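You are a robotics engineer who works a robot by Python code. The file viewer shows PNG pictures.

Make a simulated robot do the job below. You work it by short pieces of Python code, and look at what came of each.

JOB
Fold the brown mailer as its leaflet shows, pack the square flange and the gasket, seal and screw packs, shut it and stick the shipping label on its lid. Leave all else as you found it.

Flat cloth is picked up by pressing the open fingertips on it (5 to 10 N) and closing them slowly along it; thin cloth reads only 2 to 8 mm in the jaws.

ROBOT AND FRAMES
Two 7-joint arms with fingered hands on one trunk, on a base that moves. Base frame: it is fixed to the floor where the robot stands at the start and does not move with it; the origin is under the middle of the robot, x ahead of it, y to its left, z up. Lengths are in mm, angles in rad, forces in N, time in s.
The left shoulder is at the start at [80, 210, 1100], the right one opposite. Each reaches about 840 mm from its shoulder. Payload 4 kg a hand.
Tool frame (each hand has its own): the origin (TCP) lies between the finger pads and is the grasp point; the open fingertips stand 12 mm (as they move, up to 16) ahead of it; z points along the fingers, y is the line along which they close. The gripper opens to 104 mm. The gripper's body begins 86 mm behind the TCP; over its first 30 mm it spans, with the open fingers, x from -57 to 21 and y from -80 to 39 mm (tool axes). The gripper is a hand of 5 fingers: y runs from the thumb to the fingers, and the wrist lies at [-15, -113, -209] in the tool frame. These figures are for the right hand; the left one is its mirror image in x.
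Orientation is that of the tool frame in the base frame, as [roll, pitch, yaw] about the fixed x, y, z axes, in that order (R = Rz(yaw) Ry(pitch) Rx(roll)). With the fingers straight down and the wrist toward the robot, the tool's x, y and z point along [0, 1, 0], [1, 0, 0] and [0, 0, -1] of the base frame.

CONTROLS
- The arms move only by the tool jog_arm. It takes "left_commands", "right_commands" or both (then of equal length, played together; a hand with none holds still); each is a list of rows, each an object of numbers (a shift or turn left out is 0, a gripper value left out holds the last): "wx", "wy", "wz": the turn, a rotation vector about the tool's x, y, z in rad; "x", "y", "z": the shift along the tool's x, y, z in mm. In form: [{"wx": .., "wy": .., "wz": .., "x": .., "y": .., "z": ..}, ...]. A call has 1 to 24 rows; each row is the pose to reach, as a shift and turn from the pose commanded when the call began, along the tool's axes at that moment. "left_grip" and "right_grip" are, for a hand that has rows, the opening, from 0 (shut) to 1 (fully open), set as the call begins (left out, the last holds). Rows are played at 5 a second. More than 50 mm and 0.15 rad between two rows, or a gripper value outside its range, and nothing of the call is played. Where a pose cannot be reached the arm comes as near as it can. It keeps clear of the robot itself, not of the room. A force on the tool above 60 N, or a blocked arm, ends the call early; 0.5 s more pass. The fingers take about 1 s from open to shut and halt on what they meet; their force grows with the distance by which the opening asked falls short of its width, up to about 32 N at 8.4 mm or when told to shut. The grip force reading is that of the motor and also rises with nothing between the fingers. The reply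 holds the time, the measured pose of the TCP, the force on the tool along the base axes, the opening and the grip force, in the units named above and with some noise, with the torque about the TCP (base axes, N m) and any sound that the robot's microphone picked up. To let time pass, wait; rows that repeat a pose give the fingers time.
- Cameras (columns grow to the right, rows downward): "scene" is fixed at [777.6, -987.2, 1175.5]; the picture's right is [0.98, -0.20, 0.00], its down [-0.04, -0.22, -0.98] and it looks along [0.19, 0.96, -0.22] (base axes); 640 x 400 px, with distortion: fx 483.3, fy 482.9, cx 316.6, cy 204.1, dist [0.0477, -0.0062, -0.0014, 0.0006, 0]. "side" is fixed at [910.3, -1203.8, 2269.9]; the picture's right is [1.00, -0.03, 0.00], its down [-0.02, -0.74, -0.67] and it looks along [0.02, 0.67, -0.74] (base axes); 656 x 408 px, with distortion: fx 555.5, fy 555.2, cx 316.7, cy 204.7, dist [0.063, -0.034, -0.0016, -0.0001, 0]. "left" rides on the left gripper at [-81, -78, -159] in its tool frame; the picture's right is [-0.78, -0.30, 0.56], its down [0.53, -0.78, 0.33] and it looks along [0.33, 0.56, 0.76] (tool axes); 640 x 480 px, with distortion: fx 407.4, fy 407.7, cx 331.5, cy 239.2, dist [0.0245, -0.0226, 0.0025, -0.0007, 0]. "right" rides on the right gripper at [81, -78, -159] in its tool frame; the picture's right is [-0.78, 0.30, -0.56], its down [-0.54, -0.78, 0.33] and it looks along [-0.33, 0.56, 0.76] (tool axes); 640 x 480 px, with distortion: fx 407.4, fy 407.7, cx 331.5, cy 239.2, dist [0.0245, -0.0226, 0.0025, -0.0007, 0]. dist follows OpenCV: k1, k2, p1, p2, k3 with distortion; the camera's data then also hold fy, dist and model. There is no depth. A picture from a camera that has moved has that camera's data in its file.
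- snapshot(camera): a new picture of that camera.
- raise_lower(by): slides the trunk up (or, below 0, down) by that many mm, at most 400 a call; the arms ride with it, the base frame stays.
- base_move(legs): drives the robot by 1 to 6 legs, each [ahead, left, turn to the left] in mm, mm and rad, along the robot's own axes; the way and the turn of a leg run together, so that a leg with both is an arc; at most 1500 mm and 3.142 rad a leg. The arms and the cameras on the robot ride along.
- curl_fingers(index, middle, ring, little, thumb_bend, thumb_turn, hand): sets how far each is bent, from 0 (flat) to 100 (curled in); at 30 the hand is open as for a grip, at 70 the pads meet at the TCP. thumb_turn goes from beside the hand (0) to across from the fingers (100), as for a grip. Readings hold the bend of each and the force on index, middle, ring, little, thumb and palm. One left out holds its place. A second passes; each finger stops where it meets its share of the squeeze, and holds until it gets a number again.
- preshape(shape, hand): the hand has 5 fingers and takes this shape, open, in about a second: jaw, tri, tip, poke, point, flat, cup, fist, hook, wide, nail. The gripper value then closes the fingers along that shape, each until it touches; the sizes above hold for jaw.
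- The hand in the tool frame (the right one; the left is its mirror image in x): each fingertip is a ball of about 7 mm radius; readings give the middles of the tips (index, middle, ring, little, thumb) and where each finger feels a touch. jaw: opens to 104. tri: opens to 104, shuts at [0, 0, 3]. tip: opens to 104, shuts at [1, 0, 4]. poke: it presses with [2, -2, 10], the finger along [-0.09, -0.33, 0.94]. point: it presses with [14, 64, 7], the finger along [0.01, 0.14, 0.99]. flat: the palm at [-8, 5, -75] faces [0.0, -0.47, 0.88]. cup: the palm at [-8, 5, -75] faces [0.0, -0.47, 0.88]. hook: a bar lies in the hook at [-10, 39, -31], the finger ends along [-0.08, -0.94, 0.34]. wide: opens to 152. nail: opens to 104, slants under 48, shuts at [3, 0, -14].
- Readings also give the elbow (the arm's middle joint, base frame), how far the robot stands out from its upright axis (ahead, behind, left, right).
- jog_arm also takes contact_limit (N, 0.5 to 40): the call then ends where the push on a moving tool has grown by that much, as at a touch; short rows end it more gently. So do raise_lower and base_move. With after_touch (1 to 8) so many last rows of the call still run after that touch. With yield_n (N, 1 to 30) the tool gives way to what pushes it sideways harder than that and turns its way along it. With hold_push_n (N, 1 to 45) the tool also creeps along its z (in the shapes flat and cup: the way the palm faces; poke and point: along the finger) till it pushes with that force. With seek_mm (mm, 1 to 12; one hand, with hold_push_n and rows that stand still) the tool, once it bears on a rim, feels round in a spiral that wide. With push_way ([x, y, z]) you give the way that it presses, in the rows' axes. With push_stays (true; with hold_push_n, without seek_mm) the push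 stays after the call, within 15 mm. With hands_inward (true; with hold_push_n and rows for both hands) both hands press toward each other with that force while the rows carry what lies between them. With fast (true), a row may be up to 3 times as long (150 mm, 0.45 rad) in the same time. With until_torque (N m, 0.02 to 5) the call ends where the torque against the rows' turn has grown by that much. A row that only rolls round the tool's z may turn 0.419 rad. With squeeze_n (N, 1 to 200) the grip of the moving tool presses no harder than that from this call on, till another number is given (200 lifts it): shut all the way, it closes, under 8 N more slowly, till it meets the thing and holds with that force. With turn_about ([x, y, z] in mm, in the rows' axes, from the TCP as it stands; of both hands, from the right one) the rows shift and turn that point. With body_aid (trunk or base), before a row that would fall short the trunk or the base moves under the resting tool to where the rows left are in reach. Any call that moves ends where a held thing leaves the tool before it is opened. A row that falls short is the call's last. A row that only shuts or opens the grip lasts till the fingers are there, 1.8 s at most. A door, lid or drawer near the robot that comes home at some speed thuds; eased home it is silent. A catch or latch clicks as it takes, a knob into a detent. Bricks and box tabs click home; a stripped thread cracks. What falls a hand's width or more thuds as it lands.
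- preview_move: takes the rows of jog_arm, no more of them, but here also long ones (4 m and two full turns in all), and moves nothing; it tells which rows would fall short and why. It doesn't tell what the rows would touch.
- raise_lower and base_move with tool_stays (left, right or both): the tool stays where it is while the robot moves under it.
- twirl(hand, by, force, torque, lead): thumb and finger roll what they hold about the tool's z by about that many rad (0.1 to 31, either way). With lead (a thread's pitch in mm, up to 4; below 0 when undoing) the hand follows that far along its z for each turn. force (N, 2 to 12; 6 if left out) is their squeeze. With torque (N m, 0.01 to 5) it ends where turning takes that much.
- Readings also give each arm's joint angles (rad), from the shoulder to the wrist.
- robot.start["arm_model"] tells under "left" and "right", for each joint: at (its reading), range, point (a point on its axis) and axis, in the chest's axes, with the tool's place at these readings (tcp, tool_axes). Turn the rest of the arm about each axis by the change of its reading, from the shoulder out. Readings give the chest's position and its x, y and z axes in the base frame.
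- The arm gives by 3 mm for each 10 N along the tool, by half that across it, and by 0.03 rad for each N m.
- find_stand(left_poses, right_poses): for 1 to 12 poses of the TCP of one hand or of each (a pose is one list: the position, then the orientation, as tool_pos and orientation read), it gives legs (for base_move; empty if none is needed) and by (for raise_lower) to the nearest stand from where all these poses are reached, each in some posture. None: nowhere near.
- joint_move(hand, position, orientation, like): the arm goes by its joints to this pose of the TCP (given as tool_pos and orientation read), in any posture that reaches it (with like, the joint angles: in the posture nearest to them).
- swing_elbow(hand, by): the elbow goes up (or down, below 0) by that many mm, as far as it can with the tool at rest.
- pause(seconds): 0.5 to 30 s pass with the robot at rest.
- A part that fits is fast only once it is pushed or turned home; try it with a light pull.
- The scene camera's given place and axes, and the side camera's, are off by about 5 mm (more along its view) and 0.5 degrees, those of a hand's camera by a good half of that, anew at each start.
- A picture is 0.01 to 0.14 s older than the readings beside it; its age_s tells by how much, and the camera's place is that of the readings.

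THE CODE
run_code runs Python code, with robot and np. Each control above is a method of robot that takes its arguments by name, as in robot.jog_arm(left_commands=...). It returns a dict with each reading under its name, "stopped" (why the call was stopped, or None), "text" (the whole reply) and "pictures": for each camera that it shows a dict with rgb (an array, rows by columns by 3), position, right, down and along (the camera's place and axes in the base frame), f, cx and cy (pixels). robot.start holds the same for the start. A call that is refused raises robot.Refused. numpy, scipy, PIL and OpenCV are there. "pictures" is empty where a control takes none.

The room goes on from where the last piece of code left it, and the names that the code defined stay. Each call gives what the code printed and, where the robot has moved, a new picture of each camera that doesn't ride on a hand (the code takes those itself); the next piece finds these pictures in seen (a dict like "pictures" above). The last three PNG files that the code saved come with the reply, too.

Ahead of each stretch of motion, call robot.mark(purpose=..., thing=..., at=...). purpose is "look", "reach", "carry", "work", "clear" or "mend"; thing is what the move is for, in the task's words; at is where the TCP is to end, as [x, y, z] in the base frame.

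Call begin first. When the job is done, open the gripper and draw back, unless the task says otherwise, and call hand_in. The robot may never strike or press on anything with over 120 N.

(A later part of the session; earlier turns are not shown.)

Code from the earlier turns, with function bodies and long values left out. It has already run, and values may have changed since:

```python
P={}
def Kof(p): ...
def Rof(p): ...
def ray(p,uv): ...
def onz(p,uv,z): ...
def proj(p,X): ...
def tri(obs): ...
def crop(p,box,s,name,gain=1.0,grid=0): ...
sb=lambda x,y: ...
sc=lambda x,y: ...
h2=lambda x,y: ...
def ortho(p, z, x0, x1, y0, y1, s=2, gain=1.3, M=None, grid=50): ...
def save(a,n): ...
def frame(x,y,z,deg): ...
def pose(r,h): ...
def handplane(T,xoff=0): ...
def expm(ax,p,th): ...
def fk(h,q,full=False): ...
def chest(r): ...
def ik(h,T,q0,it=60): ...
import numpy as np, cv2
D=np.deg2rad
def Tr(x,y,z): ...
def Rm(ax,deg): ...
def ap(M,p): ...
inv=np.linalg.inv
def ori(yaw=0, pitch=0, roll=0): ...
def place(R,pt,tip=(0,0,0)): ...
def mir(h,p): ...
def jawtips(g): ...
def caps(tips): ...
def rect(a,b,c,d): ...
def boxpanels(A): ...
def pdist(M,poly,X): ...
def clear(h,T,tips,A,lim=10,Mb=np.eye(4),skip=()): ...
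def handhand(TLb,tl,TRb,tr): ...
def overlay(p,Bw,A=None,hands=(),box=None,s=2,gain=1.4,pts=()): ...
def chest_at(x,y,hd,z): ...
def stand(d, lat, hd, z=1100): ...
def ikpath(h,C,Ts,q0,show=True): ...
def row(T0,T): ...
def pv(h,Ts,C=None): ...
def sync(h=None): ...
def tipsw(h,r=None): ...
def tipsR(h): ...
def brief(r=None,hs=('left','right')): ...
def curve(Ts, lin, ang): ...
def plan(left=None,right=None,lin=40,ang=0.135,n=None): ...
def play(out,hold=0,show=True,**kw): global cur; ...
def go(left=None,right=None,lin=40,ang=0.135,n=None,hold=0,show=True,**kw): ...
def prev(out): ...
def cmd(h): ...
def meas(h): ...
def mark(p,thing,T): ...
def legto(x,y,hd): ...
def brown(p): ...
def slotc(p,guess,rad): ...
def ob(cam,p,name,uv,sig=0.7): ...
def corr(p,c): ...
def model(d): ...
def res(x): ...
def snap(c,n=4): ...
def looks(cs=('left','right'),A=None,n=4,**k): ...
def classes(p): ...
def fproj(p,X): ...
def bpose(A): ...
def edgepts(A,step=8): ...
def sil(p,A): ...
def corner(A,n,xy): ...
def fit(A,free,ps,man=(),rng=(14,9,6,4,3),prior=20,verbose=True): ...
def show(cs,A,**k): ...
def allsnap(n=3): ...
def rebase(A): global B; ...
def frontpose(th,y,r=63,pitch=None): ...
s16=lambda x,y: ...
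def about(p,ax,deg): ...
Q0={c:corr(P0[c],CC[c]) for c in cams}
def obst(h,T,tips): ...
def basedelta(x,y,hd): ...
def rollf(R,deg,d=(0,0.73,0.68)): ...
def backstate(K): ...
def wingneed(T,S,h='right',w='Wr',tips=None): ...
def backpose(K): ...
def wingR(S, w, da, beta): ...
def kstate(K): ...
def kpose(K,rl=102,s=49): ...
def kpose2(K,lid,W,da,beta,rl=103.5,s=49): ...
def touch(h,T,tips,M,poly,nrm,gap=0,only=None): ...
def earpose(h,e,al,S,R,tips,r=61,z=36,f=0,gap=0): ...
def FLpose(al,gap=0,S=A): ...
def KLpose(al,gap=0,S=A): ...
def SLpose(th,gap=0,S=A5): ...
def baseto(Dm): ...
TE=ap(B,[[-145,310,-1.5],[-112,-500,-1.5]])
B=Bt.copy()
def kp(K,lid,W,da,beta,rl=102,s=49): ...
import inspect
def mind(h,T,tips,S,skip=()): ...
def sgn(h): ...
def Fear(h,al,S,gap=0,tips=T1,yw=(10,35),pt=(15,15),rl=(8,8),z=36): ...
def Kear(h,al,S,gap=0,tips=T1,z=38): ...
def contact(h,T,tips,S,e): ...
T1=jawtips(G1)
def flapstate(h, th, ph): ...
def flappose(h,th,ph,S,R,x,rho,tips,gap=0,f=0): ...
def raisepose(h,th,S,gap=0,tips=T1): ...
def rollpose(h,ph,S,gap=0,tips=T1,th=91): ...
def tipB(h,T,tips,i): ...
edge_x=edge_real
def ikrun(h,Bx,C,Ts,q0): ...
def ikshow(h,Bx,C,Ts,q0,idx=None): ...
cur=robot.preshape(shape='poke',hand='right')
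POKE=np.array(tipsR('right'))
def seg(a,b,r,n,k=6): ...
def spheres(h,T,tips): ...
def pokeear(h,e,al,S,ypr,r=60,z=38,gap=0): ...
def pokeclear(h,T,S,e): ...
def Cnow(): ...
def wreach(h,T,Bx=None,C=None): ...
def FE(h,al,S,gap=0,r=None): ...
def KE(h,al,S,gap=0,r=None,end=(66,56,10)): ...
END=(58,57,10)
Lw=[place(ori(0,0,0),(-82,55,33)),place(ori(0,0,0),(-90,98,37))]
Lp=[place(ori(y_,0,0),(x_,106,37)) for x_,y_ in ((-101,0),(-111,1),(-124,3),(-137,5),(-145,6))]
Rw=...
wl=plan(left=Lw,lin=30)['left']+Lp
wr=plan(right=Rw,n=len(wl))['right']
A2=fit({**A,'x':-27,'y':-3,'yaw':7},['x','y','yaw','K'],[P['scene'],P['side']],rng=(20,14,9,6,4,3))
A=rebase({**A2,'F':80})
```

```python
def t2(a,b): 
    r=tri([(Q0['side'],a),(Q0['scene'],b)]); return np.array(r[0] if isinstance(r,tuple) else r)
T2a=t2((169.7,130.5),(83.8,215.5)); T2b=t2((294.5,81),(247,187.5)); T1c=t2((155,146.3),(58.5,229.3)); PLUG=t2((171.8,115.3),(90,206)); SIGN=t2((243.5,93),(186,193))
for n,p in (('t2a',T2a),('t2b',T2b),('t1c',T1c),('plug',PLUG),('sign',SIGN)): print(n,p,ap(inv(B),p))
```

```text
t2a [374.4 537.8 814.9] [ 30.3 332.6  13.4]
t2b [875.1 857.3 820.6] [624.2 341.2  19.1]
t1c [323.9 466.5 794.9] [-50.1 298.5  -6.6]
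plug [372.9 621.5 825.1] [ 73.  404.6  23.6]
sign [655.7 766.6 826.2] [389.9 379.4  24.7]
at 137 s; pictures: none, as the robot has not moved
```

```python
_mind0=mind
def mind(h,T,tips,S,skip=()):
    Sp,Rr,N=spheres(h,T,tips); best=(1e9,None,None)
    for k,(M,poly) in boxpanels(S).items():
        if k in skip: continue
        d=pdist(M,poly,Sp)-Rr; i=d.argmin()
        if d[i]<best[0]: best=(round(float(d[i]),1),k,N[i])
    W=ap(B,Sp); u=np.array([np.cos(D(32.8)),np.sin(D(32.8))]); v=np.array([-u[1],u[0]])
    for nm,c,sg,top in (('table',T1c,-1,800),('table2',T2a,1,821)):
        a=(W[:,:2]-c[:2])@u; b=sg*((W[:,:2]-c[:2])@v)
        if nm=='table': a=(W[:,:2]-np.array(TE)[0,:2])@np.array([np.cos(D(32.95)),np.sin(D(32.95))])
        q=np.stack([np.minimum(a,0),np.minimum(b,0),np.maximum(W[:,2]-top,0)+np.minimum(W[:,2]-top+32,0)],1)
        d=np.linalg.norm(q,axis=1)-Rr; i=d.argmin()
        if d[i]<best[0]: best=(round(float(d[i]),1),nm,N[i])
    return best
print(meas('left')[:3,3],meas('right')[:3,3])
RH=place(ori(30,15,0),(0,-38,2),POKE[0]); RH1=place(ori(30,15,0),(0,-38,18),POKE[0])
print('hold',mind('right',RH,POKE,A,skip=('base',)),mind('right',RH1,POKE,A,skip=('base',)))
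SL={**A,'F':83}
F0=FE('left',0,A,gap=14)
Lw=[place(ori(-4,3,0),(-102,118,70)),place(ori(-18,16,0),(-105,140,112)),place(ori(-42,42,0),(-140,195,95))]
wl=plan(left=Lw,lin=40)['left']; print([mind('left',T,T1,A)[0] for T in wl],[handhand(T,T1,RH,POKE)[0] for T in wl])
PL=list(wl)+curve([wl[-1],F0],40,.135)[0:] if isinstance(curve([wl[-1],F0],40,.135),list) else list(wl)+[F0]
PL+= [FE('left',a,SL) for a in (0,40,80,126)]+[KE('left',a,{**SL,'Fl':88},end=END) for a in (80,40,0,40,80,126,80)]
qq=ikshow('left',B,Cnow(),PL,cur['left_joint angles'])
print([pokeclear('left',FE('left',a,SL),{**SL,'Fl':a},'Fl') for a in (0,40,80,126)])
print([pokeclear('left',KE('left',a,SL,end=END),{**SL,'Fl':88,'Kl':a},'Kl') for a in (0,20,40,60,80,100,126)])
print([handhand(FE('left',126,SL),POKE,RH,POKE),handhand(KE('left',126,SL,end=END),POKE,RH,POKE)])
```

```text
[-106.3  114.1   38.1] [ -4.2 -40.   46.9]
hold (-3.7, 'table', 'index3') (12.3, 'table', 'index3')
[11.0, 21.2, 34.3, 37.6, 40.9, 42.8, 41.8, 42.0] [83.9, 115.7, 133.6, 140.0, 147.7, 155.3, 165.1, 177.5]
   0 [0.96, 1.46, -1.61, 2.1, 0.83, -1.24, 1.12] err 0 0.00 elbowB [-344.  422.  267.] wrist/chest [337. 184. -23.]
   1 [1.08, 1.48, -1.58, 2.16, 0.84, -1.11, 1.0] err 0 0.00 elbowB [-377.  438.  271.] wrist/chest [323. 209. -12.]
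   2 [1.21, 1.47, -1.58, 2.2, 0.86, -0.95, 0.86] err 0 0.00 elbowB [-415.  450.  269.] wrist/chest [312. 236. -12.]
   3 [1.36, 1.43, -1.64, 2.21, 0.88, -0.73, 0.68] err 0 0.00 elbowB [-459.  456.  259.] wrist/chest [302. 267. -27.]
   4 [1.5, 1.45, -1.73, 2.19, 1.0, -0.46, 0.46] err 0 0.00 elbowB [-500.  458.  266.] wrist/chest [294. 300. -46.]
   5 [1.53, 1.7, -1.96, 2.14, 1.3, 0.01, 0.19] err 0 0.00 elbowB [-509.  456.  344.] wrist/chest [286. 333. -68.]
   6 [1.45, 1.9, -2.25, 2.06, 1.17, 0.48, 0.33] err 0 0.00 elbowB [-481.  440.  407.] wrist/chest [281. 366. -93.]
   7 [1.44, 1.86, -2.37, 1.96, 0.99, 0.73, 0.39] err 0 0.00 elbowB [-478.  443.  398.] wrist/chest [ 277.  398. -123.]
   8 [1.22, 1.52, -2.48, 1.47, 0.77, 1.13, 0.48] err 0 0.00 elbowB [-408.  449.  299.] wrist/chest [ 343.  430. -235.]
   9 [1.18, 1.52, -2.46, 1.43, 0.78, 1.13, 0.51] err 0 0.00 elbowB [-398.  446.  299.] wrist/chest [ 359.  429. -232.]
   10 [1.02, 1.51, -2.43, 1.25, 0.78, 1.19, 0.66] err 0 0.00 elbowB [-354.  429.  294.] wrist/chest [ 417.  426. -227.]
   11 [0.89, 1.49, -2.4, 1.15, 0.78, 1.2, 0.74] err 0 0.00 elbowB [-320.  408.  288.] wrist/chest [ 458.  398. -225.]
   12 [0.81, 1.48, -2.39, 1.17, 0.78, 1.17, 0.76] err 0 0.00 elbowB [-300.  394.  286.] wrist/chest [ 470.  358. -227.]
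   13 [0.65, 1.46, -2.47, 0.77, 0.76, 1.32, 1.16] err 0 0.00 elbowB [-266.  361.  282.] wrist/chest [ 537.  401. -210.]
   14 [0.55, 1.44, -2.56, 0.47, 0.72, 1.43, 1.5] err 0 0.00 elbowB [-246.  336.  277.] wrist/chest [ 575.  429. -182.]
   15 [0.39, 1.32, -2.56, 0.03, 0.62, 1.5, 1.88] err 3 0.01 elbowB [-225.  293.  241.] wrist/chest [ 614.  424. -154.]
   16 [0.56, 1.43, -2.5, 0.47, 0.66, 1.42, 1.52] err 0 0.00 elbowB [-249.  340.  273.] wrist/chest [ 575.  429. -182.]
   17 [0.67, 1.45, -2.42, 0.77, 0.7, 1.31, 1.17] err 0 0.00 elbowB [-270.  365.  278.] wrist/chest [ 537.  401. -210.]
   18 [0.67, 1.36, -2.31, 0.87, 0.76, 1.22, 0.88] err 0 0.00 elbowB [-275.  365.  249.] wrist/chest [ 521.  353. -244.]
   19 [0.67, 1.45, -2.42, 0.77, 0.71, 1.31, 1.17] err 0 0.00 elbowB [-270.  365.  278.] wrist/chest [ 537.  401. -210.]
[(5.2, 'Fl', 'index2'), (7.7, 'Fl', 'index2'), (9.0, 'Fl', 'index2'), (8.2, 'Fl', 'index2')]
[(10.8, 'Kl', 'index2'), (10.3, 'Kl', 'index2'), (9.3, 'Kl', 'index2'), (8.7, 'Kl', 'index2'), (8.6, 'Kl', 'index2'), (9.3, 'Kl', 'index2'), (3.9, 'Fl', 'thumb2')]
[(112.5, 'index3', 'index1'), (107.1, 'index3', 'index1')]
at 137 s; pictures: none, as the robot has not moved
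```

```python
wr=[place(ori(33,15,0),(-2,-39,26),POKE[0]),place(ori(30,15,0),(0,-38,12),POKE[0]),place(ori(30,15,0),(0,-38,6),POKE[0]),RH]
wr=wr+[RH]*(len(wl)-len(wr))
prev({'left':wl,'right':wr})
mark('reach','front left ear of the mailer',wl[-1])
play({'left':wl,'right':wr})
if cur['stopped'] is None:
    cur=robot.preshape(shape='poke',hand='left'); brief(); print(np.array(tipsR('left')).round(1))
allsnap(3)
A2=fit(A,['x','y','yaw','K'],[P['scene'],P['side']])
show(['side','left'],A2)
```

```text
preview (8 rows): ['every row is in reach']
t 141.3 stopped: None []
  left tcp [-140.9  195.6   94.7] ypr [-42.   42.1  -0.2] cmd-meas [ 0.9 -0.6  0.3] F [-0.  -1.  -0.3] w 45.7 ff [0.0, 0.0, 0.0, 0.1, 0.0, 0.1]
    tips [[-126.4, 174.2, 111.6], [-115.1, 186.8, 112.0], [-105.1, 201.5, 113.7], [-100.1, 217.0, 125.4], [-156.5, 210.0, 71.9]] elbow [-495.  208.    3.] q [1.41, 0.22, -0.73, 1.96, 1.48, -1.51, -1.0]
  right tcp [  1.1 -38.5  10.9] ypr [30.3 15.4  0.1] cmd-meas [-1.  -1.7 -6.4] F [-1.  -1.1  8.8] w 0.3 ff [8.9, 0.0, 0.0, 0.0, 0.1, 0.1]
    tips [[0.9, -36.2, 8.3], [-8.6, -55.0, 54.8], [-5.1, -71.1, 62.6], [-0.4, -83.7, 68.5], [-14.1, -40.6, 49.7]] elbow [-330. -309.   34.] q [0.29, 0.56, -0.82, 1.66, 0.3, -1.12, 0.17]
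  note: ["left joints allow a turn about the tool's z of: [2.967, -2.094]", "right joints allow a turn about the tool's z of: [3.142, -3.142]"]
t 142.9 stopped: None []
  left tcp [-141.   195.6   94.7] ypr [-42.   42.1  -0.2] cmd-meas [ 1.  -0.6  0.3] F [ 0.4 -0.   0.1] w 0.0 ff [0.0, 0.1, 0.0, 0.0, 0.0, 0.1]
    tips [[-138.7, 190.9, 94.0], [-157.9, 222.5, 123.2], [-154.7, 241.9, 129.7], [-149.0, 253.3, 131.2], [-166.9, 205.2, 123.8]] elbow [-495.  208.    3.] q [1.41, 0.22, -0.73, 1.96, 1.48, -1.51, -0.99]
  right tcp [  1.2 -38.7  10.9] ypr [30.3 15.4  0.1] cmd-meas [-1.1 -1.4 -6.4] F [-0.8 -0.7  8.1] w 0.3 ff [8.8, 0.1, 0.1, 0.0, 0.1, 0.0]
    tips [[1.1, -35.8, 7.9], [-8.6, -55.3, 54.8], [-5.0, -71.4, 62.6], [-0.4, -84.0, 68.5], [-14.0, -40.9, 49.7]] elbow [-330. -309.   34.] q [0.29, 0.56, -0.82, 1.66, 0.3, -1.12, 0.17]
[[  1.9   3.1   3.8]
 [ -8.6  -3.6 -41.7]
 [-25.1  -7.1 -53.6]
 [-37.4  -8.6 -57.1]
 [ 10.3   0.4 -38.8]]
fit {'x': '-0.7(0.3)', 'y': '-0.4(0.6)', 'yaw': '0.2(0.1)', 'K': '86.7(0.1)'} n [90, 166] med 0.58
at 143 s; pictures: scene, side, a.png, b.png
```

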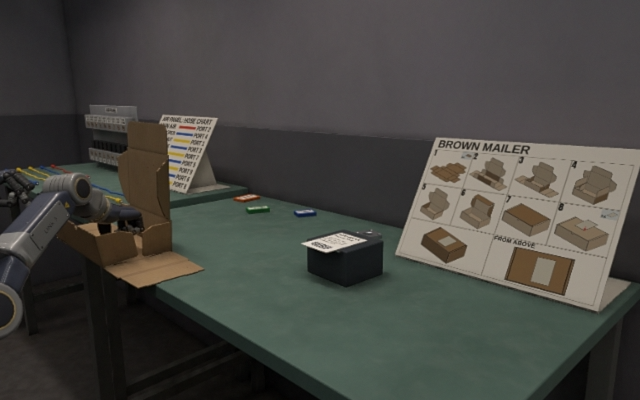

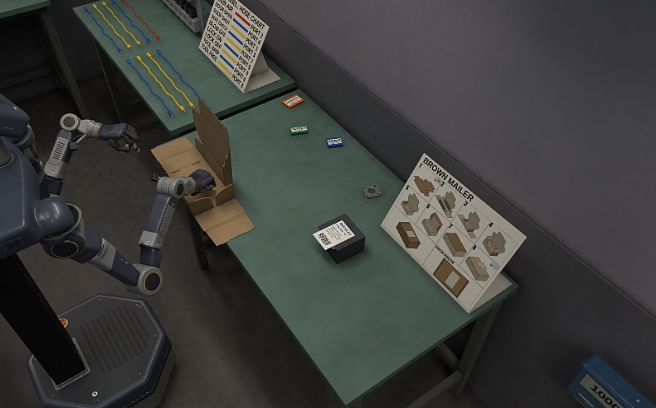

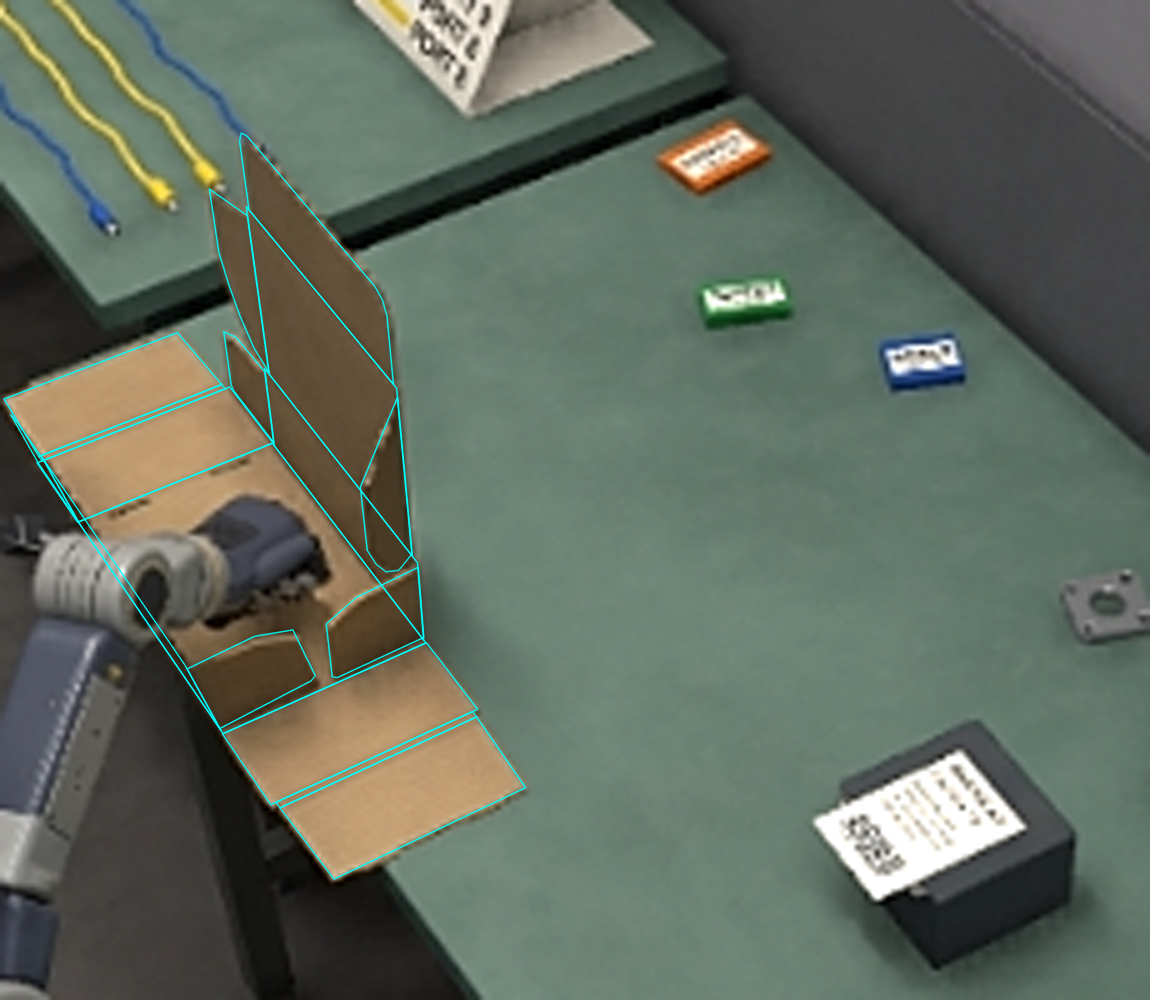

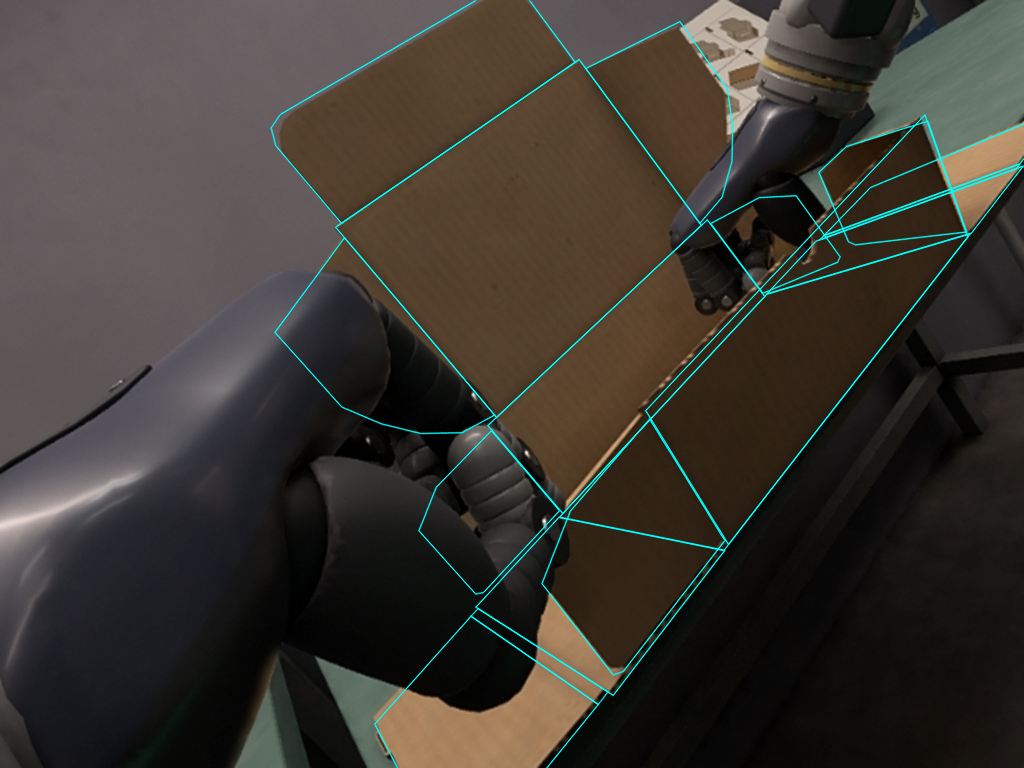

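```python
A=rebase({**A2,'F':82})
F0=FE('left',0,A,gap=8)
wl=plan(left=[F0],lin=35)['left']; print(len(wl),[mind('left',T,POKE,A)[0] for T in wl])
sw=[FE('left',a,{**A,'F':np.interp(a,[0,30],[82,85])}) for a in (6,22,38,54,70,86,102,115,123,126,126,118,105,92,80)]
al=list(wl)+sw
ikshow('left',B,Cnow(),al,cur['left_joint angles'],idx=(0,3,8,13))
RH=Tr(0,0,-3.5)@cmd('right')
prev({'left':al})
mark('work','front left ear of the mailer',sw[-1])
play({'left':al,'right':[RH]*len(al)})
print(np.array(tipsR('left')).round(1))
allsnap(3)
A2=fit({**A,'Fl':88,'F':85},['x','y','yaw','K'],[P['scene'],P['side']])
show(['side','left'],A2)
```

```text
3 [31.1, 17.7, 8.0]
   0 [1.37, 0.24, -0.74, 1.8, 1.58, -1.49, -1.15] err 0 0.00 elbowB [-493.  218.    2.] wrist/chest [ 302.  411. -159.]
   3 [1.2, 0.38, -0.75, 1.4, 1.85, -1.46, -1.46] err 0 0.00 elbowB [-470.  258.   13.] wrist/chest [ 369.  431. -230.]
   8 [0.88, 0.61, -0.77, 1.13, 2.01, -1.36, -1.49] err 0 0.00 elbowB [-402.  296.   44.] wrist/chest [ 465.  393. -226.]
   13 [0.82, 0.6, -0.79, 1.16, 2.01, -1.34, -1.47] err 0 0.00 elbowB [-397.  288.   41.] wrist/chest [ 473.  358. -228.]
preview (18 rows): ['every row is in reach']
t 147.0 stopped: None []
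  left tcp [-24.7 145.9  46.2] ypr [-59.5  55.3  -5.1] cmd-meas [ 0.2 -1.3 -1.1] F [-0.   0.5  0.9] w 0.0 ff [0.1, 0.0, 0.0, 0.0, 0.1, 0.0]
    tips [[-25.3, 142.6, 44.0], [-33.6, 187.2, 69.2], [-22.7, 202.1, 69.9], [-15.7, 212.6, 72.2], [-45.5, 175.1, 67.8]] elbow [-407.  296.   43.] q [0.9, 0.6, -0.78, 1.15, 2.01, -1.36, -1.49]
  right tcp [  2.1 -37.9  11. ] ypr [29.8 15.9  0.1] cmd-meas [ -1.4  -1.9 -10. ] F [ 0.3  1.7 15.1] w 0.3 ff [15.6, 0.0, 0.0, 0.0, 0.1, 0.1]
    tips [[2.1, -34.9, 8.0], [-8.2, -54.5, 54.8], [-4.8, -70.7, 62.5], [-0.3, -83.3, 68.4], [-13.5, -40.0, 49.7]] elbow [-331. -310.   34.] q [0.29, 0.55, -0.82, 1.66, 0.28, -1.1, 0.18]
  note: ["left joints allow a turn about the tool's z of: [1.745, -4.014]", "right joints allow a turn about the tool's z of: [3.142, -3.142]"]
[[  1.9  -0.4   3.5]
 [ -9.1  -4.  -47.1]
 [-25.4  -7.6 -55. ]
 [-36.2  -8.8 -61.8]
 [  6.8  -2.6 -41.3]]
fit {'x': '0.1(0.3)', 'y': '-0.1(0.5)', 'yaw': '-0.0(0.1)', 'K': '86.7(0.1)'} n [87, 169] med 0.54
at 147 s; pictures: scene, side, a.png, b.png
```

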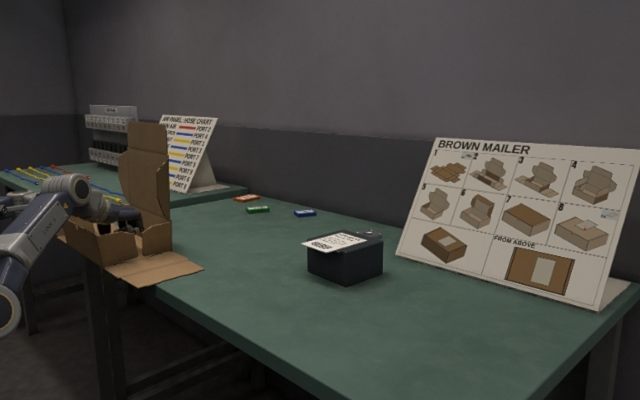

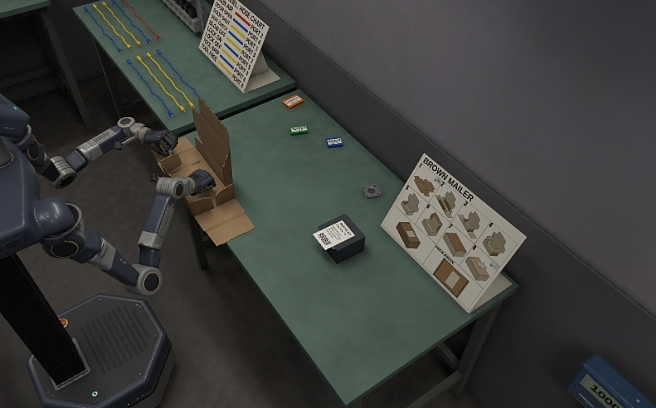

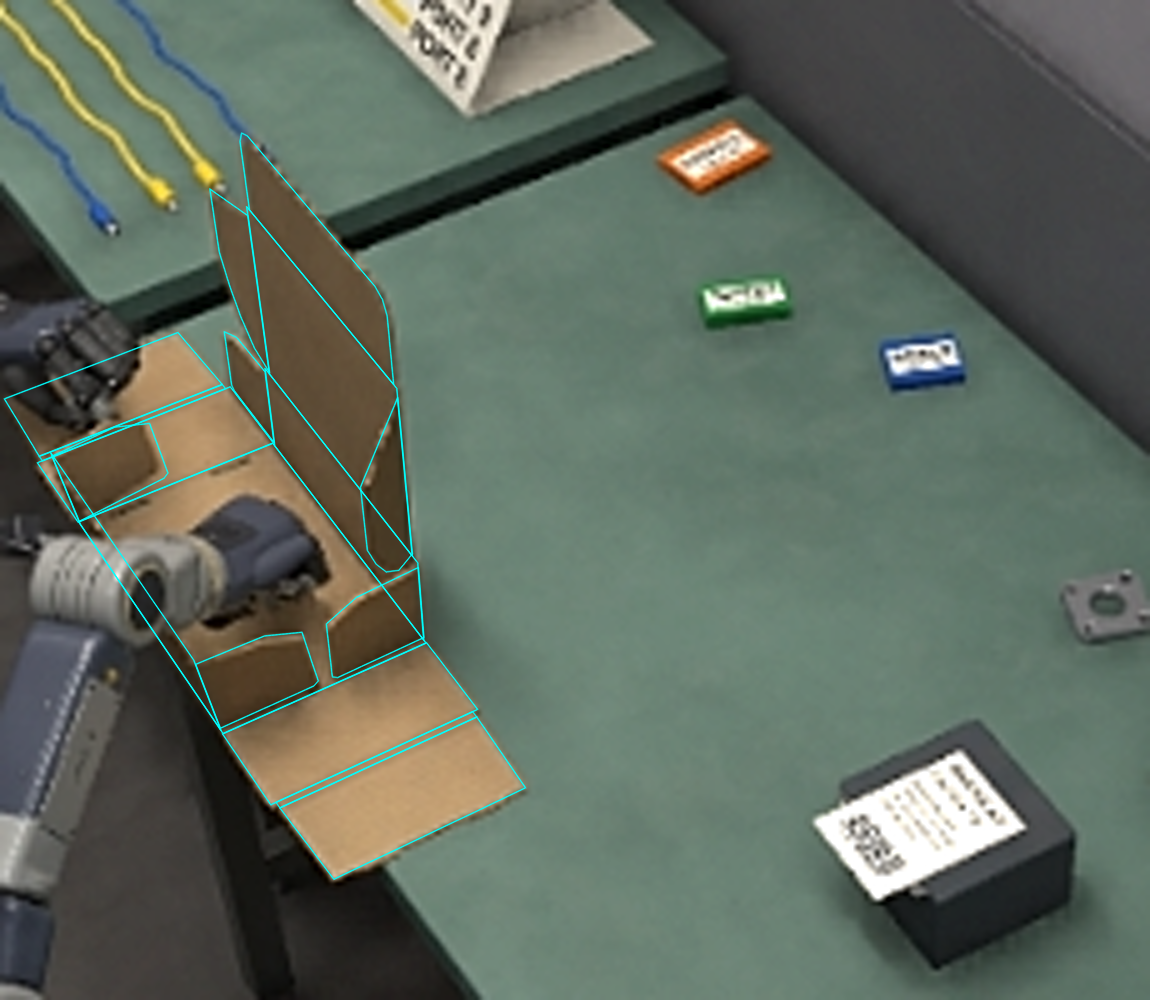

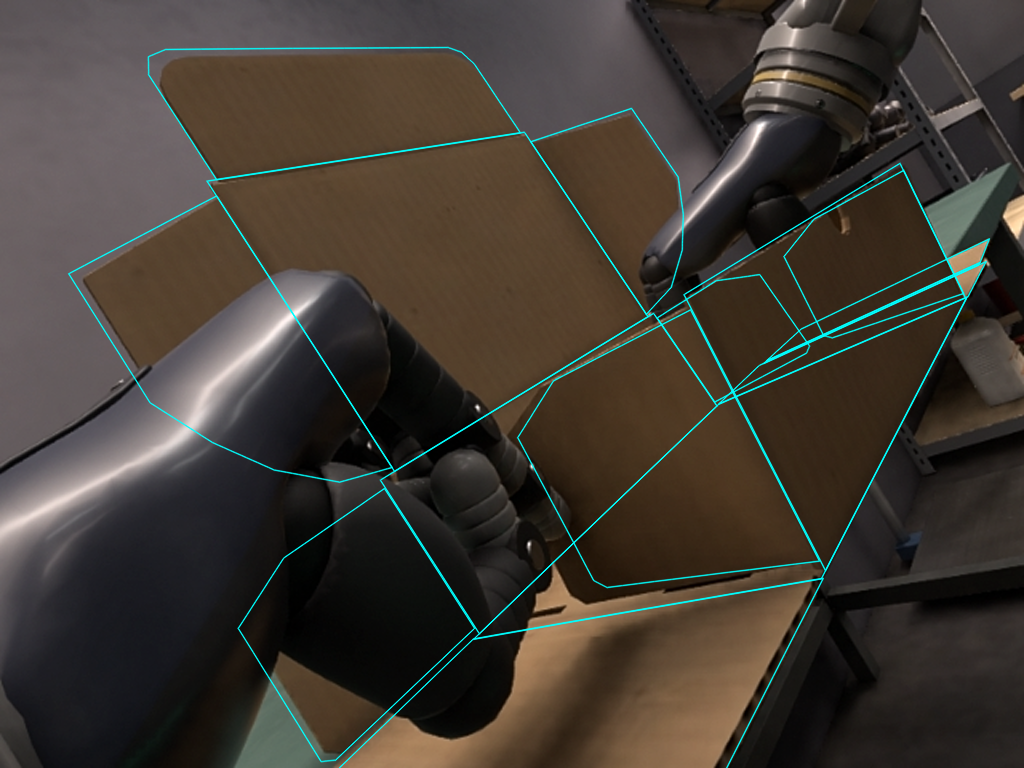

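```python
A=rebase({**A2,'Fl':84,'F':85})
def KE(h,al,S,gap=0,r=None,end=(62,55,10)):
    I=lambda v: np.interp(al,[0,30,60,129],v)
    return pokeear(h,'K'+h[0],al,S,(I((30,38,48,end[0])),I((20,29,40,end[1])),I((32,31,26,end[2]))),r=I((65,63,62,59)) if r is None else r,z=I((38,38,37,37)),gap=gap)
print([pokeclear('left',KE('left',a,A),{**A,'Kl':a},'Kl') for a in (0,10,20,30,45,60,80,100,115,129)])
K0=KE('left',0,A,gap=9)
v1=place(ori(-46,38,-20),(35,202,44),mir('left',POKE[0])); v2=place(ori(-33,24,-31),(86,218,41),mir('left',POKE[0]))
way=plan(left=[v1,v2,K0],lin=35)
print([mind('left',T,POKE,A) for T in way['left']],[round(wreach('left',T)) for T in way['left']])
sw=[KE('left',a,A) for a in (6,20,36,52,68,84,100,115,125,129,129,120,106,92,80)]
al=list(way['left'])+sw
ikshow('left',B,Cnow(),al,cur['left_joint angles'],idx=(3,5,8,12,16))
prev({'left':al})
```

```text
[(10.8, 'Kl', 'index2'), (10.6, 'Kl', 'index2'), (10.3, 'Kl', 'index2'), (10.0, 'Kl', 'index2'), (8.9, 'Kl', 'index2'), (8.5, 'Kl', 'index2'), (8.1, 'Kl', 'index2'), (8.6, 'Kl', 'index2'), (6.2, 'Fl', 'thumb2'), (6.4, 'Fl', 'thumb2')]
[(32.4, 'Fl', 'index3'), (36.8, 'Sl', 'index3'), (28.4, 'Kl', 'index2'), (13.7, 'Kl', 'index2'), (12.1, 'Kl', 'index3'), (7.8, 'Kl', 'thumb2')] [505, 526, 545, 562, 577, 572]
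   3 [0.68, 1.08, -0.82, 0.59, 1.96, -1.35, -1.13] err 0 0.00 elbowB [-306.  342.  144.] wrist/chest [ 562.  448. -155.]
   5 [0.56, 1.16, -0.87, 0.49, 1.91, -1.24, -0.91] err 0 0.00 elbowB [-277.  326.  165.] wrist/chest [ 594.  408. -139.]
   8 [0.67, 1.02, -0.83, 0.66, 1.97, -1.36, -1.1] err 0 0.00 elbowB [-310.  334.  130.] wrist/chest [ 561.  421. -167.]
   12 [0.67, 0.83, -0.76, 0.83, 2.06, -1.38, -1.43] err 0 0.00 elbowB [-338.  308.   84.] wrist/chest [ 534.  380. -212.]
   16 [0.58, 0.8, -0.71, 0.78, 2.13, -1.37, -1.59] err 0 0.00 elbowB [-330.  291.   78.] wrist/chest [ 541.  354. -233.]
preview (21 rows): ['every row is in reach']
at 147 s; pictures: scene, side
```

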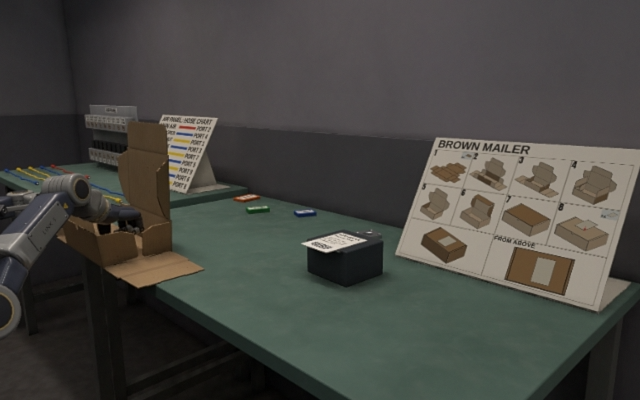

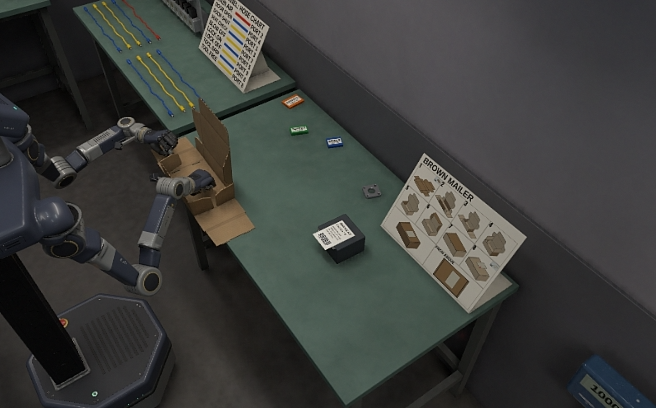

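```python
mark('work','back left ear of the mailer',sw[-1])
play({'left':al})
allsnap(3)
A2=fit({**A,'Kl':89},['x','y','yaw','K','lid'],[P['scene'],P['side']])
show(['scene','side','left'],A2)
```

```text
t 151.7 stopped: None []
  left tcp [ 23.5 145.   38.9] ypr [-52.3  44.5 -21.4] cmd-meas [ 0.7 -0.5  1.5] F [ 0.4  0.  -1. ] w 0.0 ff [0.0, 0.1, 0.0, 0.1, 0.0, 0.0]
    tips [[22.3, 142.4, 36.9], [24.6, 185.5, 65.0], [36.7, 199.3, 63.5], [45.1, 209.0, 64.4], [11.7, 174.5, 66.3]] elbow [-334.  316.   93.] q [0.69, 0.87, -0.76, 0.81, 2.02, -1.41, -1.34]
  right tcp [  3.2 -37.9   9.3] ypr [29.8 15.7  0. ] cmd-meas [-2.6 -1.7 -8.3] F [ 0.   2.3 14.6] w 0.3 ff [14.7, 0.0, 0.1, 0.0, 0.1, 0.1]
    tips [[-5.9, -38.4, 8.3], [-7.0, -54.5, 53.1], [-3.6, -70.6, 60.9], [0.9, -83.3, 66.8], [-12.3, -40.0, 48.0]] elbow [-331. -311.   34.] q [0.29, 0.56, -0.82, 1.66, 0.28, -1.11, 0.18]
  note: ["left joints allow a turn about the tool's z of: [0.524, -3.665]"]
fit {'x': '-6.0(0.5)', 'y': '-3.7(0.5)', 'yaw': '1.7(0.1)', 'K': '87.1(0.5)', 'lid': '-2.1(0.6)'} n [83, 170] med 0.53
at 152 s; pictures: scene, side, a.png, b.png, c.png
```

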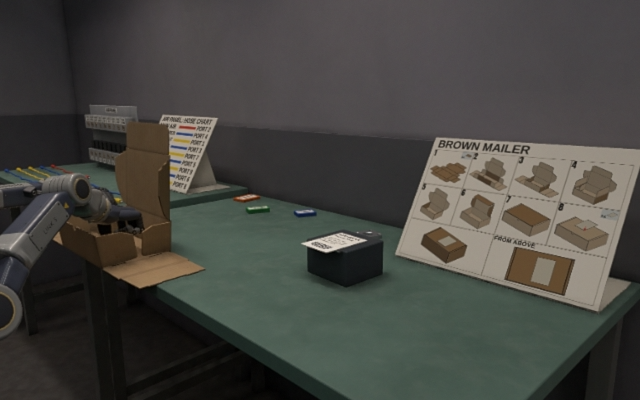

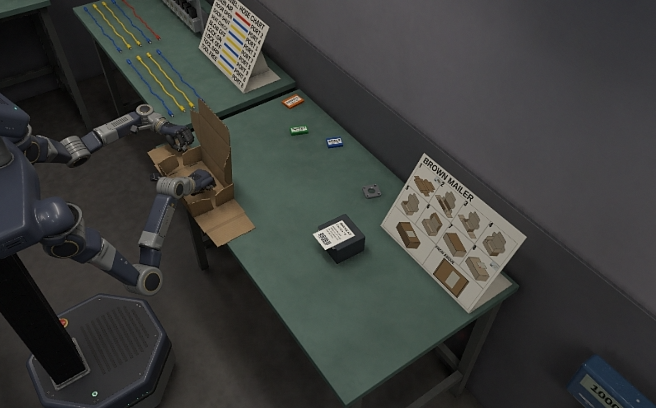

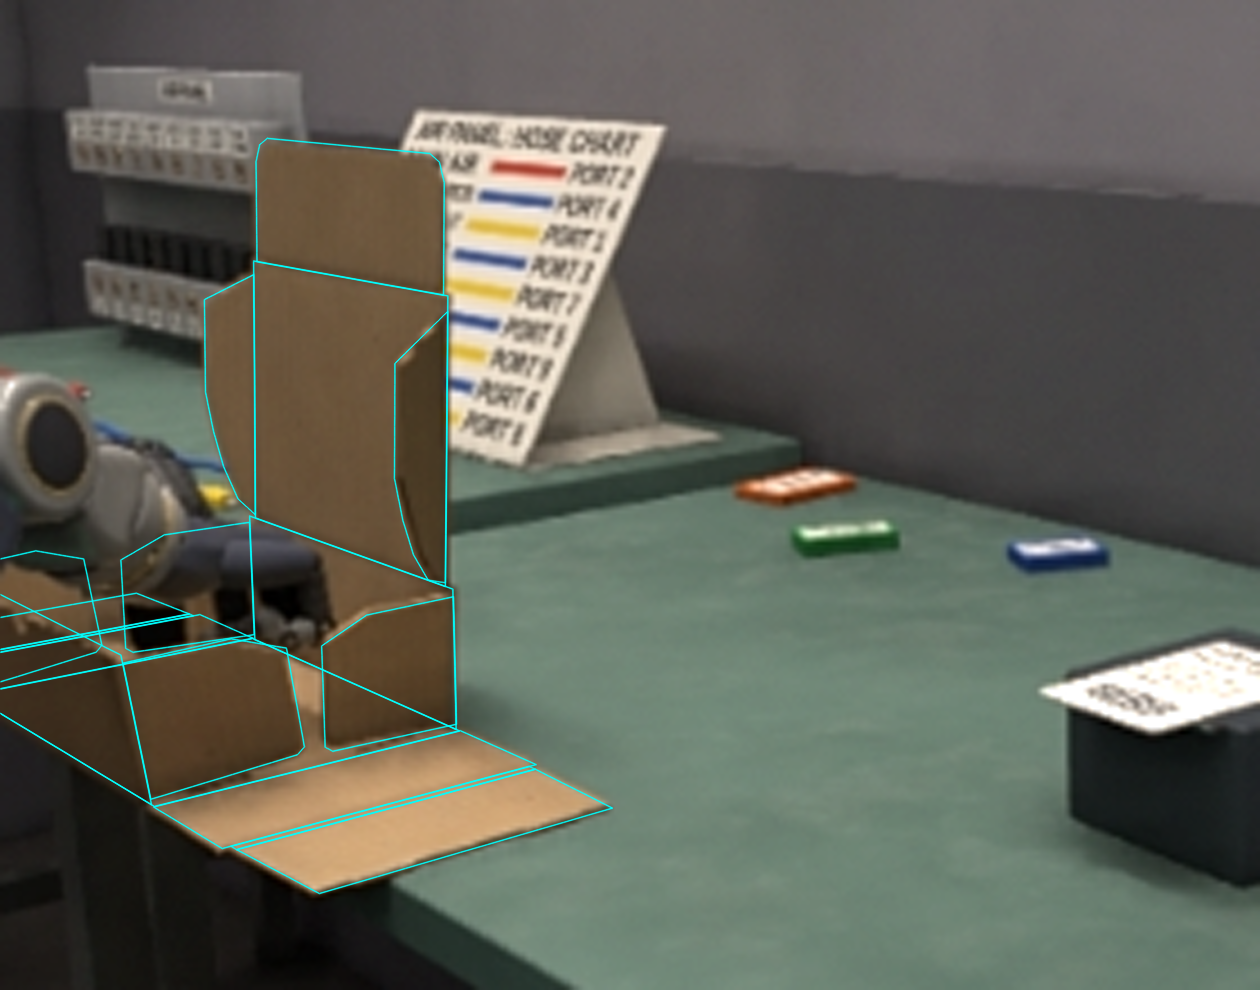

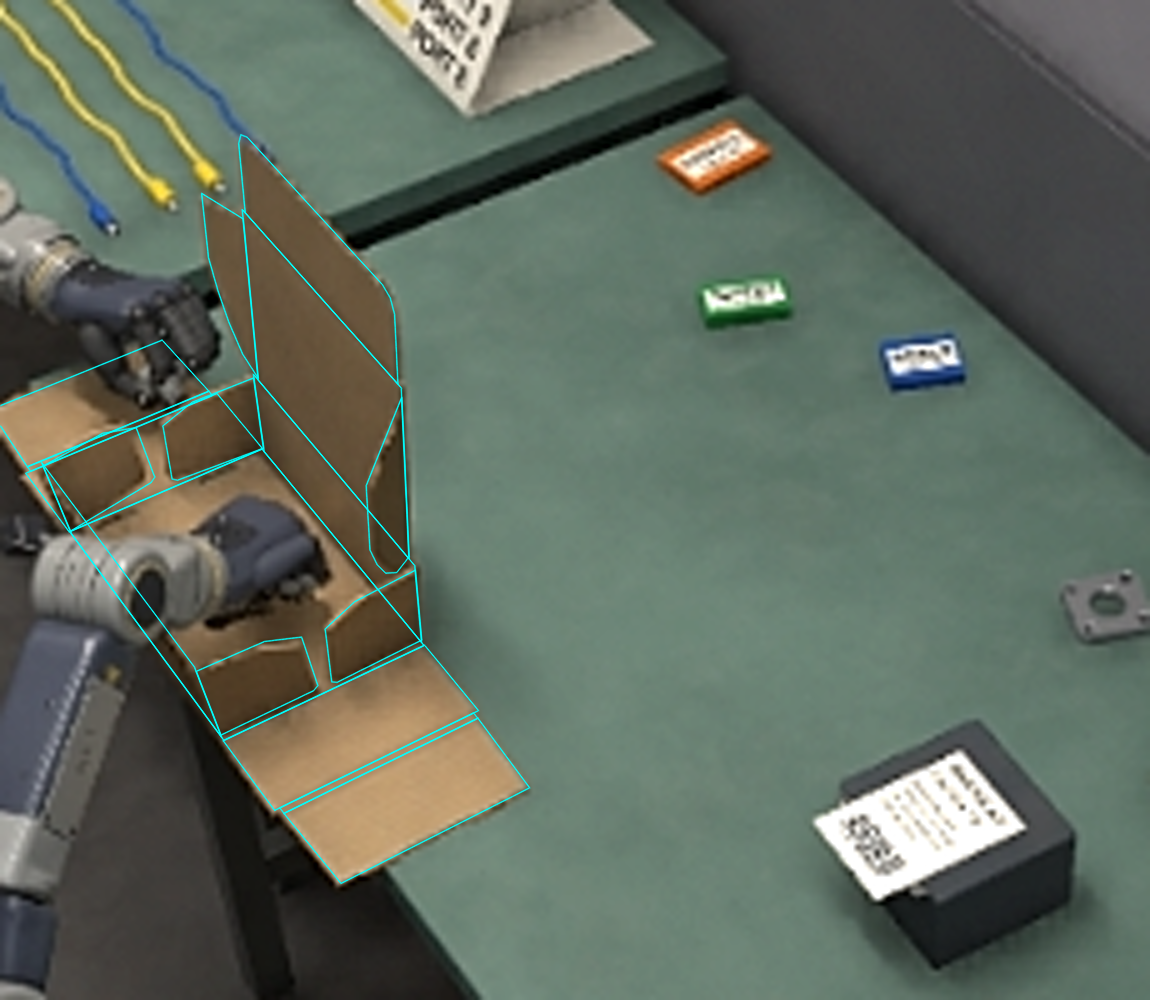

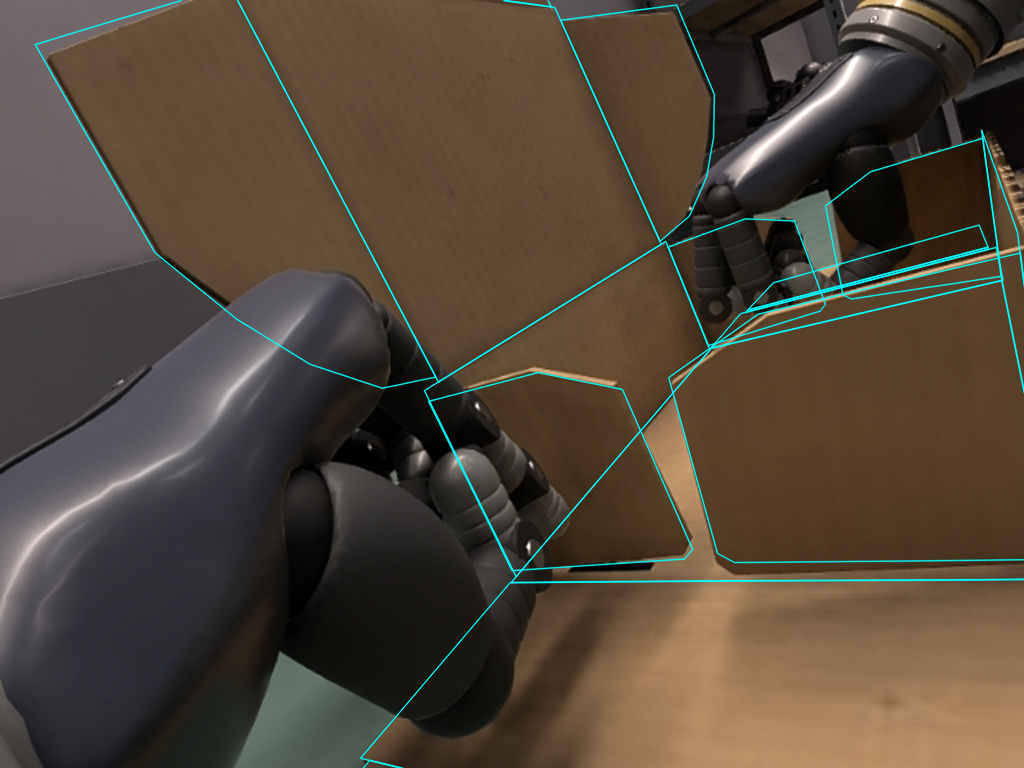

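```python
A=rebase({**A2,'Kl':88,'F':86,'Fl':85}); print(edge_x(245),edge_x(0),edge_x(-245),np.rad2deg(np.arctan2(B[1,0],B[0,0])))
def raisepose(h,th,S,gap=0,tips=T1,Y=(35,42,60,80),Pt=(76,70,60,50),X=(-61,-58,-52,-47)):
    s=-sgn(h); I=lambda v: np.interp(th,[0,30,60,90],v)
    return flappose(h,th,I((0,8,8,8)),S,ori(-s*I(Y),I(Pt)),I(X),34,tips,gap)
for Y in ((15,30,55,80),(35,42,60,80)):
    PL=[place(ori(-48,50,-10),(-40,200,80)),place(ori(-42,55,0),(-140,240,50)),place(ori(-Y[0],72,0),(-120,245,-15))]+[raisepose('left',t,A,Y=Y) for t in (0,15,30,45,60,75,90)]+[rollpose('left',p,A) for p in (45,90,120,135)]
    ikshow('left',B,Cnow(),PL,cur['left_joint angles'])
    print([mind('left',T,T1,{**A,'Sl':t,'Il':8 if t else 0},skip=('Il',)) for T,t in zip(PL[3:10],(0,15,30,45,60,75,90))])
    print(pv('left',[B@T for T in PL])['text'])
```

```text
-36.813657796403504 -38.769730406902255 -40.725803017401 33.50184058515584
   0 [1.12, 0.55, -0.78, 1.41, 1.86, -1.33, -1.2] err 0 0.00 elbowB [-429.  317.   35.] wrist/chest [ 403.  432. -173.]
   1 [1.62, 0.08, -0.74, 1.71, 1.67, -1.6, -1.37] err 0 0.00 elbowB [-492.  187.   -3.] wrist/chest [ 252.  439. -220.]
   2 [1.79, -0.37, -0.63, 1.53, 1.71, -1.52, -1.95] err 0 0.00 elbowB [-460.   56.   23.] wrist/chest [ 215.  350. -355.]
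   3 [1.87, -0.13, -1.02, 1.16, 2.04, -1.35, -2.22] err 0 0.00 elbowB [-479.  126.    1.] wrist/chest [ 268.  355. -415.]
   4 [1.82, -0.03, -1.05, 1.3, 2.01, -1.3, -1.99] err 0 0.00 elbowB [-489.  156.   -3.] wrist/chest [ 279.  388. -363.]
   5 [1.76, 0.08, -1.1, 1.43, 1.99, -1.25, -1.78] err 0 0.00 elbowB [-498.  190.   -3.] wrist/chest [ 294.  406. -309.]
   6 [1.59, 0.35, -1.16, 1.45, 2.11, -1.2, -1.63] err 0 0.00 elbowB [-499.  274.   13.] wrist/chest [ 330.  429. -258.]
   7 [1.4, 0.58, -1.16, 1.4, 2.2, -1.23, -1.53] err 0 0.00 elbowB [-470.  336.   41.] wrist/chest [ 376.  437. -215.]
   8 [1.2, 0.77, -1.14, 1.3, 2.27, -1.32, -1.49] err 0 0.00 elbowB [-424.  374.   75.] wrist/chest [ 429.  431. -180.]
   9 [1.0, 0.92, -1.13, 1.15, 2.32, -1.44, -1.5] err 0 0.00 elbowB [-369.  387.  110.] wrist/chest [ 487.  410. -153.]
   10 [0.86, 0.99, -1.13, 1.03, 2.34, -1.52, -1.54] err 0 0.00 elbowB [-332.  378.  127.] wrist/chest [ 524.  383. -149.]
   11 [0.82, 1.06, -1.2, 1.08, 2.24, -1.46, -1.48] err 0 0.00 elbowB [-318.  382.  145.] wrist/chest [ 533.  352. -125.]
   12 [0.82, 1.11, -1.26, 1.13, 2.14, -1.41, -1.43] err 0 0.00 elbowB [-313.  388.  159.] wrist/chest [ 533.  336. -109.]
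   13 [0.82, 1.17, -1.31, 1.17, 2.07, -1.38, -1.35] err 0 0.00 elbowB [-306.  394.  177.] wrist/chest [532. 321. -88.]
[(11.5, 'table', 'ring3'), (10.1, 'table', 'ring3'), (28.9, 'table', 'thumb3'), (27.7, 'Tl', 'index3'), (26.8, 'Tl', 'index3'), (26.8, 'Tl', 'index3'), (26.8, 'Tl', 'index3')]
every row is in reach
left fingertips at the last pose, as now bent (base frame): [[422.0, 306.0, 851.0], [420.0, 330.0, 896.0], [430.0, 343.0, 903.0], [438.0, 353.0, 909.0], [409.0, 319.0, 891.0]]
   0 [1.12, 0.55, -0.78, 1.41, 1.86, -1.33, -1.2] err 0 0.00 elbowB [-429.  317.   35.] wrist/chest [ 403.  432. -173.]
   1 [1.62, 0.08, -0.74, 1.71, 1.67, -1.6, -1.37] err 0 0.00 elbowB [-492.  187.   -3.] wrist/chest [ 252.  439. -220.]
   2 [1.63, -0.0, -0.76, 1.32, 1.91, -1.58, -1.83] err 0 0.00 elbowB [-490.  163.   -3.] wrist/chest [ 254.  421. -355.]
   3 [1.32, 0.29, -0.9, 0.86, 2.36, -1.47, -2.19] err 0 0.00 elbowB [-476.  254.    6.] wrist/chest [ 311.  427. -421.]
   4 [1.41, 0.3, -0.94, 1.05, 2.26, -1.41, -1.99] err 0 0.00 elbowB [-482.  259.    7.] wrist/chest [ 319.  445. -367.]
   5 [1.46, 0.31, -0.98, 1.26, 2.17, -1.34, -1.78] err 0 0.00 elbowB [-486.  261.    8.] wrist/chest [ 329.  444. -308.]
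   6 [1.38, 0.46, -1.01, 1.3, 2.17, -1.34, -1.63] err 0 0.00 elbowB [-473.  302.   23.] wrist/chest [ 360.  451. -257.]
   7 [1.27, 0.6, -1.03, 1.31, 2.19, -1.35, -1.53] err 0 0.00 elbowB [-449.  338.   44.] wrist/chest [ 396.  447. -215.]
   8 [1.13, 0.75, -1.04, 1.25, 2.22, -1.4, -1.48] err 0 0.00 elbowB [-412.  365.   71.] wrist/chest [ 440.  434. -180.]
   9 [0.98, 0.89, -1.05, 1.15, 2.25, -1.47, -1.47] err 0 0.00 elbowB [-368.  377.  100.] wrist/chest [ 487.  410. -153.]
   10 [0.84, 0.96, -1.05, 1.03, 2.28, -1.55, -1.51] err 0 0.00 elbowB [-332.  370.  118.] wrist/chest [ 524.  383. -149.]
   11 [0.8, 1.02, -1.13, 1.08, 2.17, -1.49, -1.46] err 0 0.00 elbowB [-318.  374.  134.] wrist/chest [ 533.  352. -125.]
   12 [0.8, 1.07, -1.19, 1.13, 2.07, -1.45, -1.4] err 0 0.00 elbowB [-313.  380.  147.] wrist/chest [ 533.  336. -109.]
   13 [0.8, 1.13, -1.23, 1.17, 2.0, -1.42, -1.33] err 0 0.00 elbowB [-307.  386.  164.] wrist/chest [532. 321. -88.]
[(0.6, 'table', 'ring3'), (1.5, 'table', 'ring3'), (25.3, 'table', 'thumb3'), (27.3, 'Tl', 'index3'), (26.8, 'Tl', 'index3'), (26.8, 'Tl', 'index3'), (26.8, 'Tl', 'index3')]
every row is in reach
left fingertips at the last pose, as now bent (base frame): [[422.0, 306.0, 851.0], [420.0, 330.0, 896.0], [430.0, 343.0, 903.0], [438.0, 353.0, 909.0], [409.0, 319.0, 891.0]]
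at 152 s; pictures: scene, side
```

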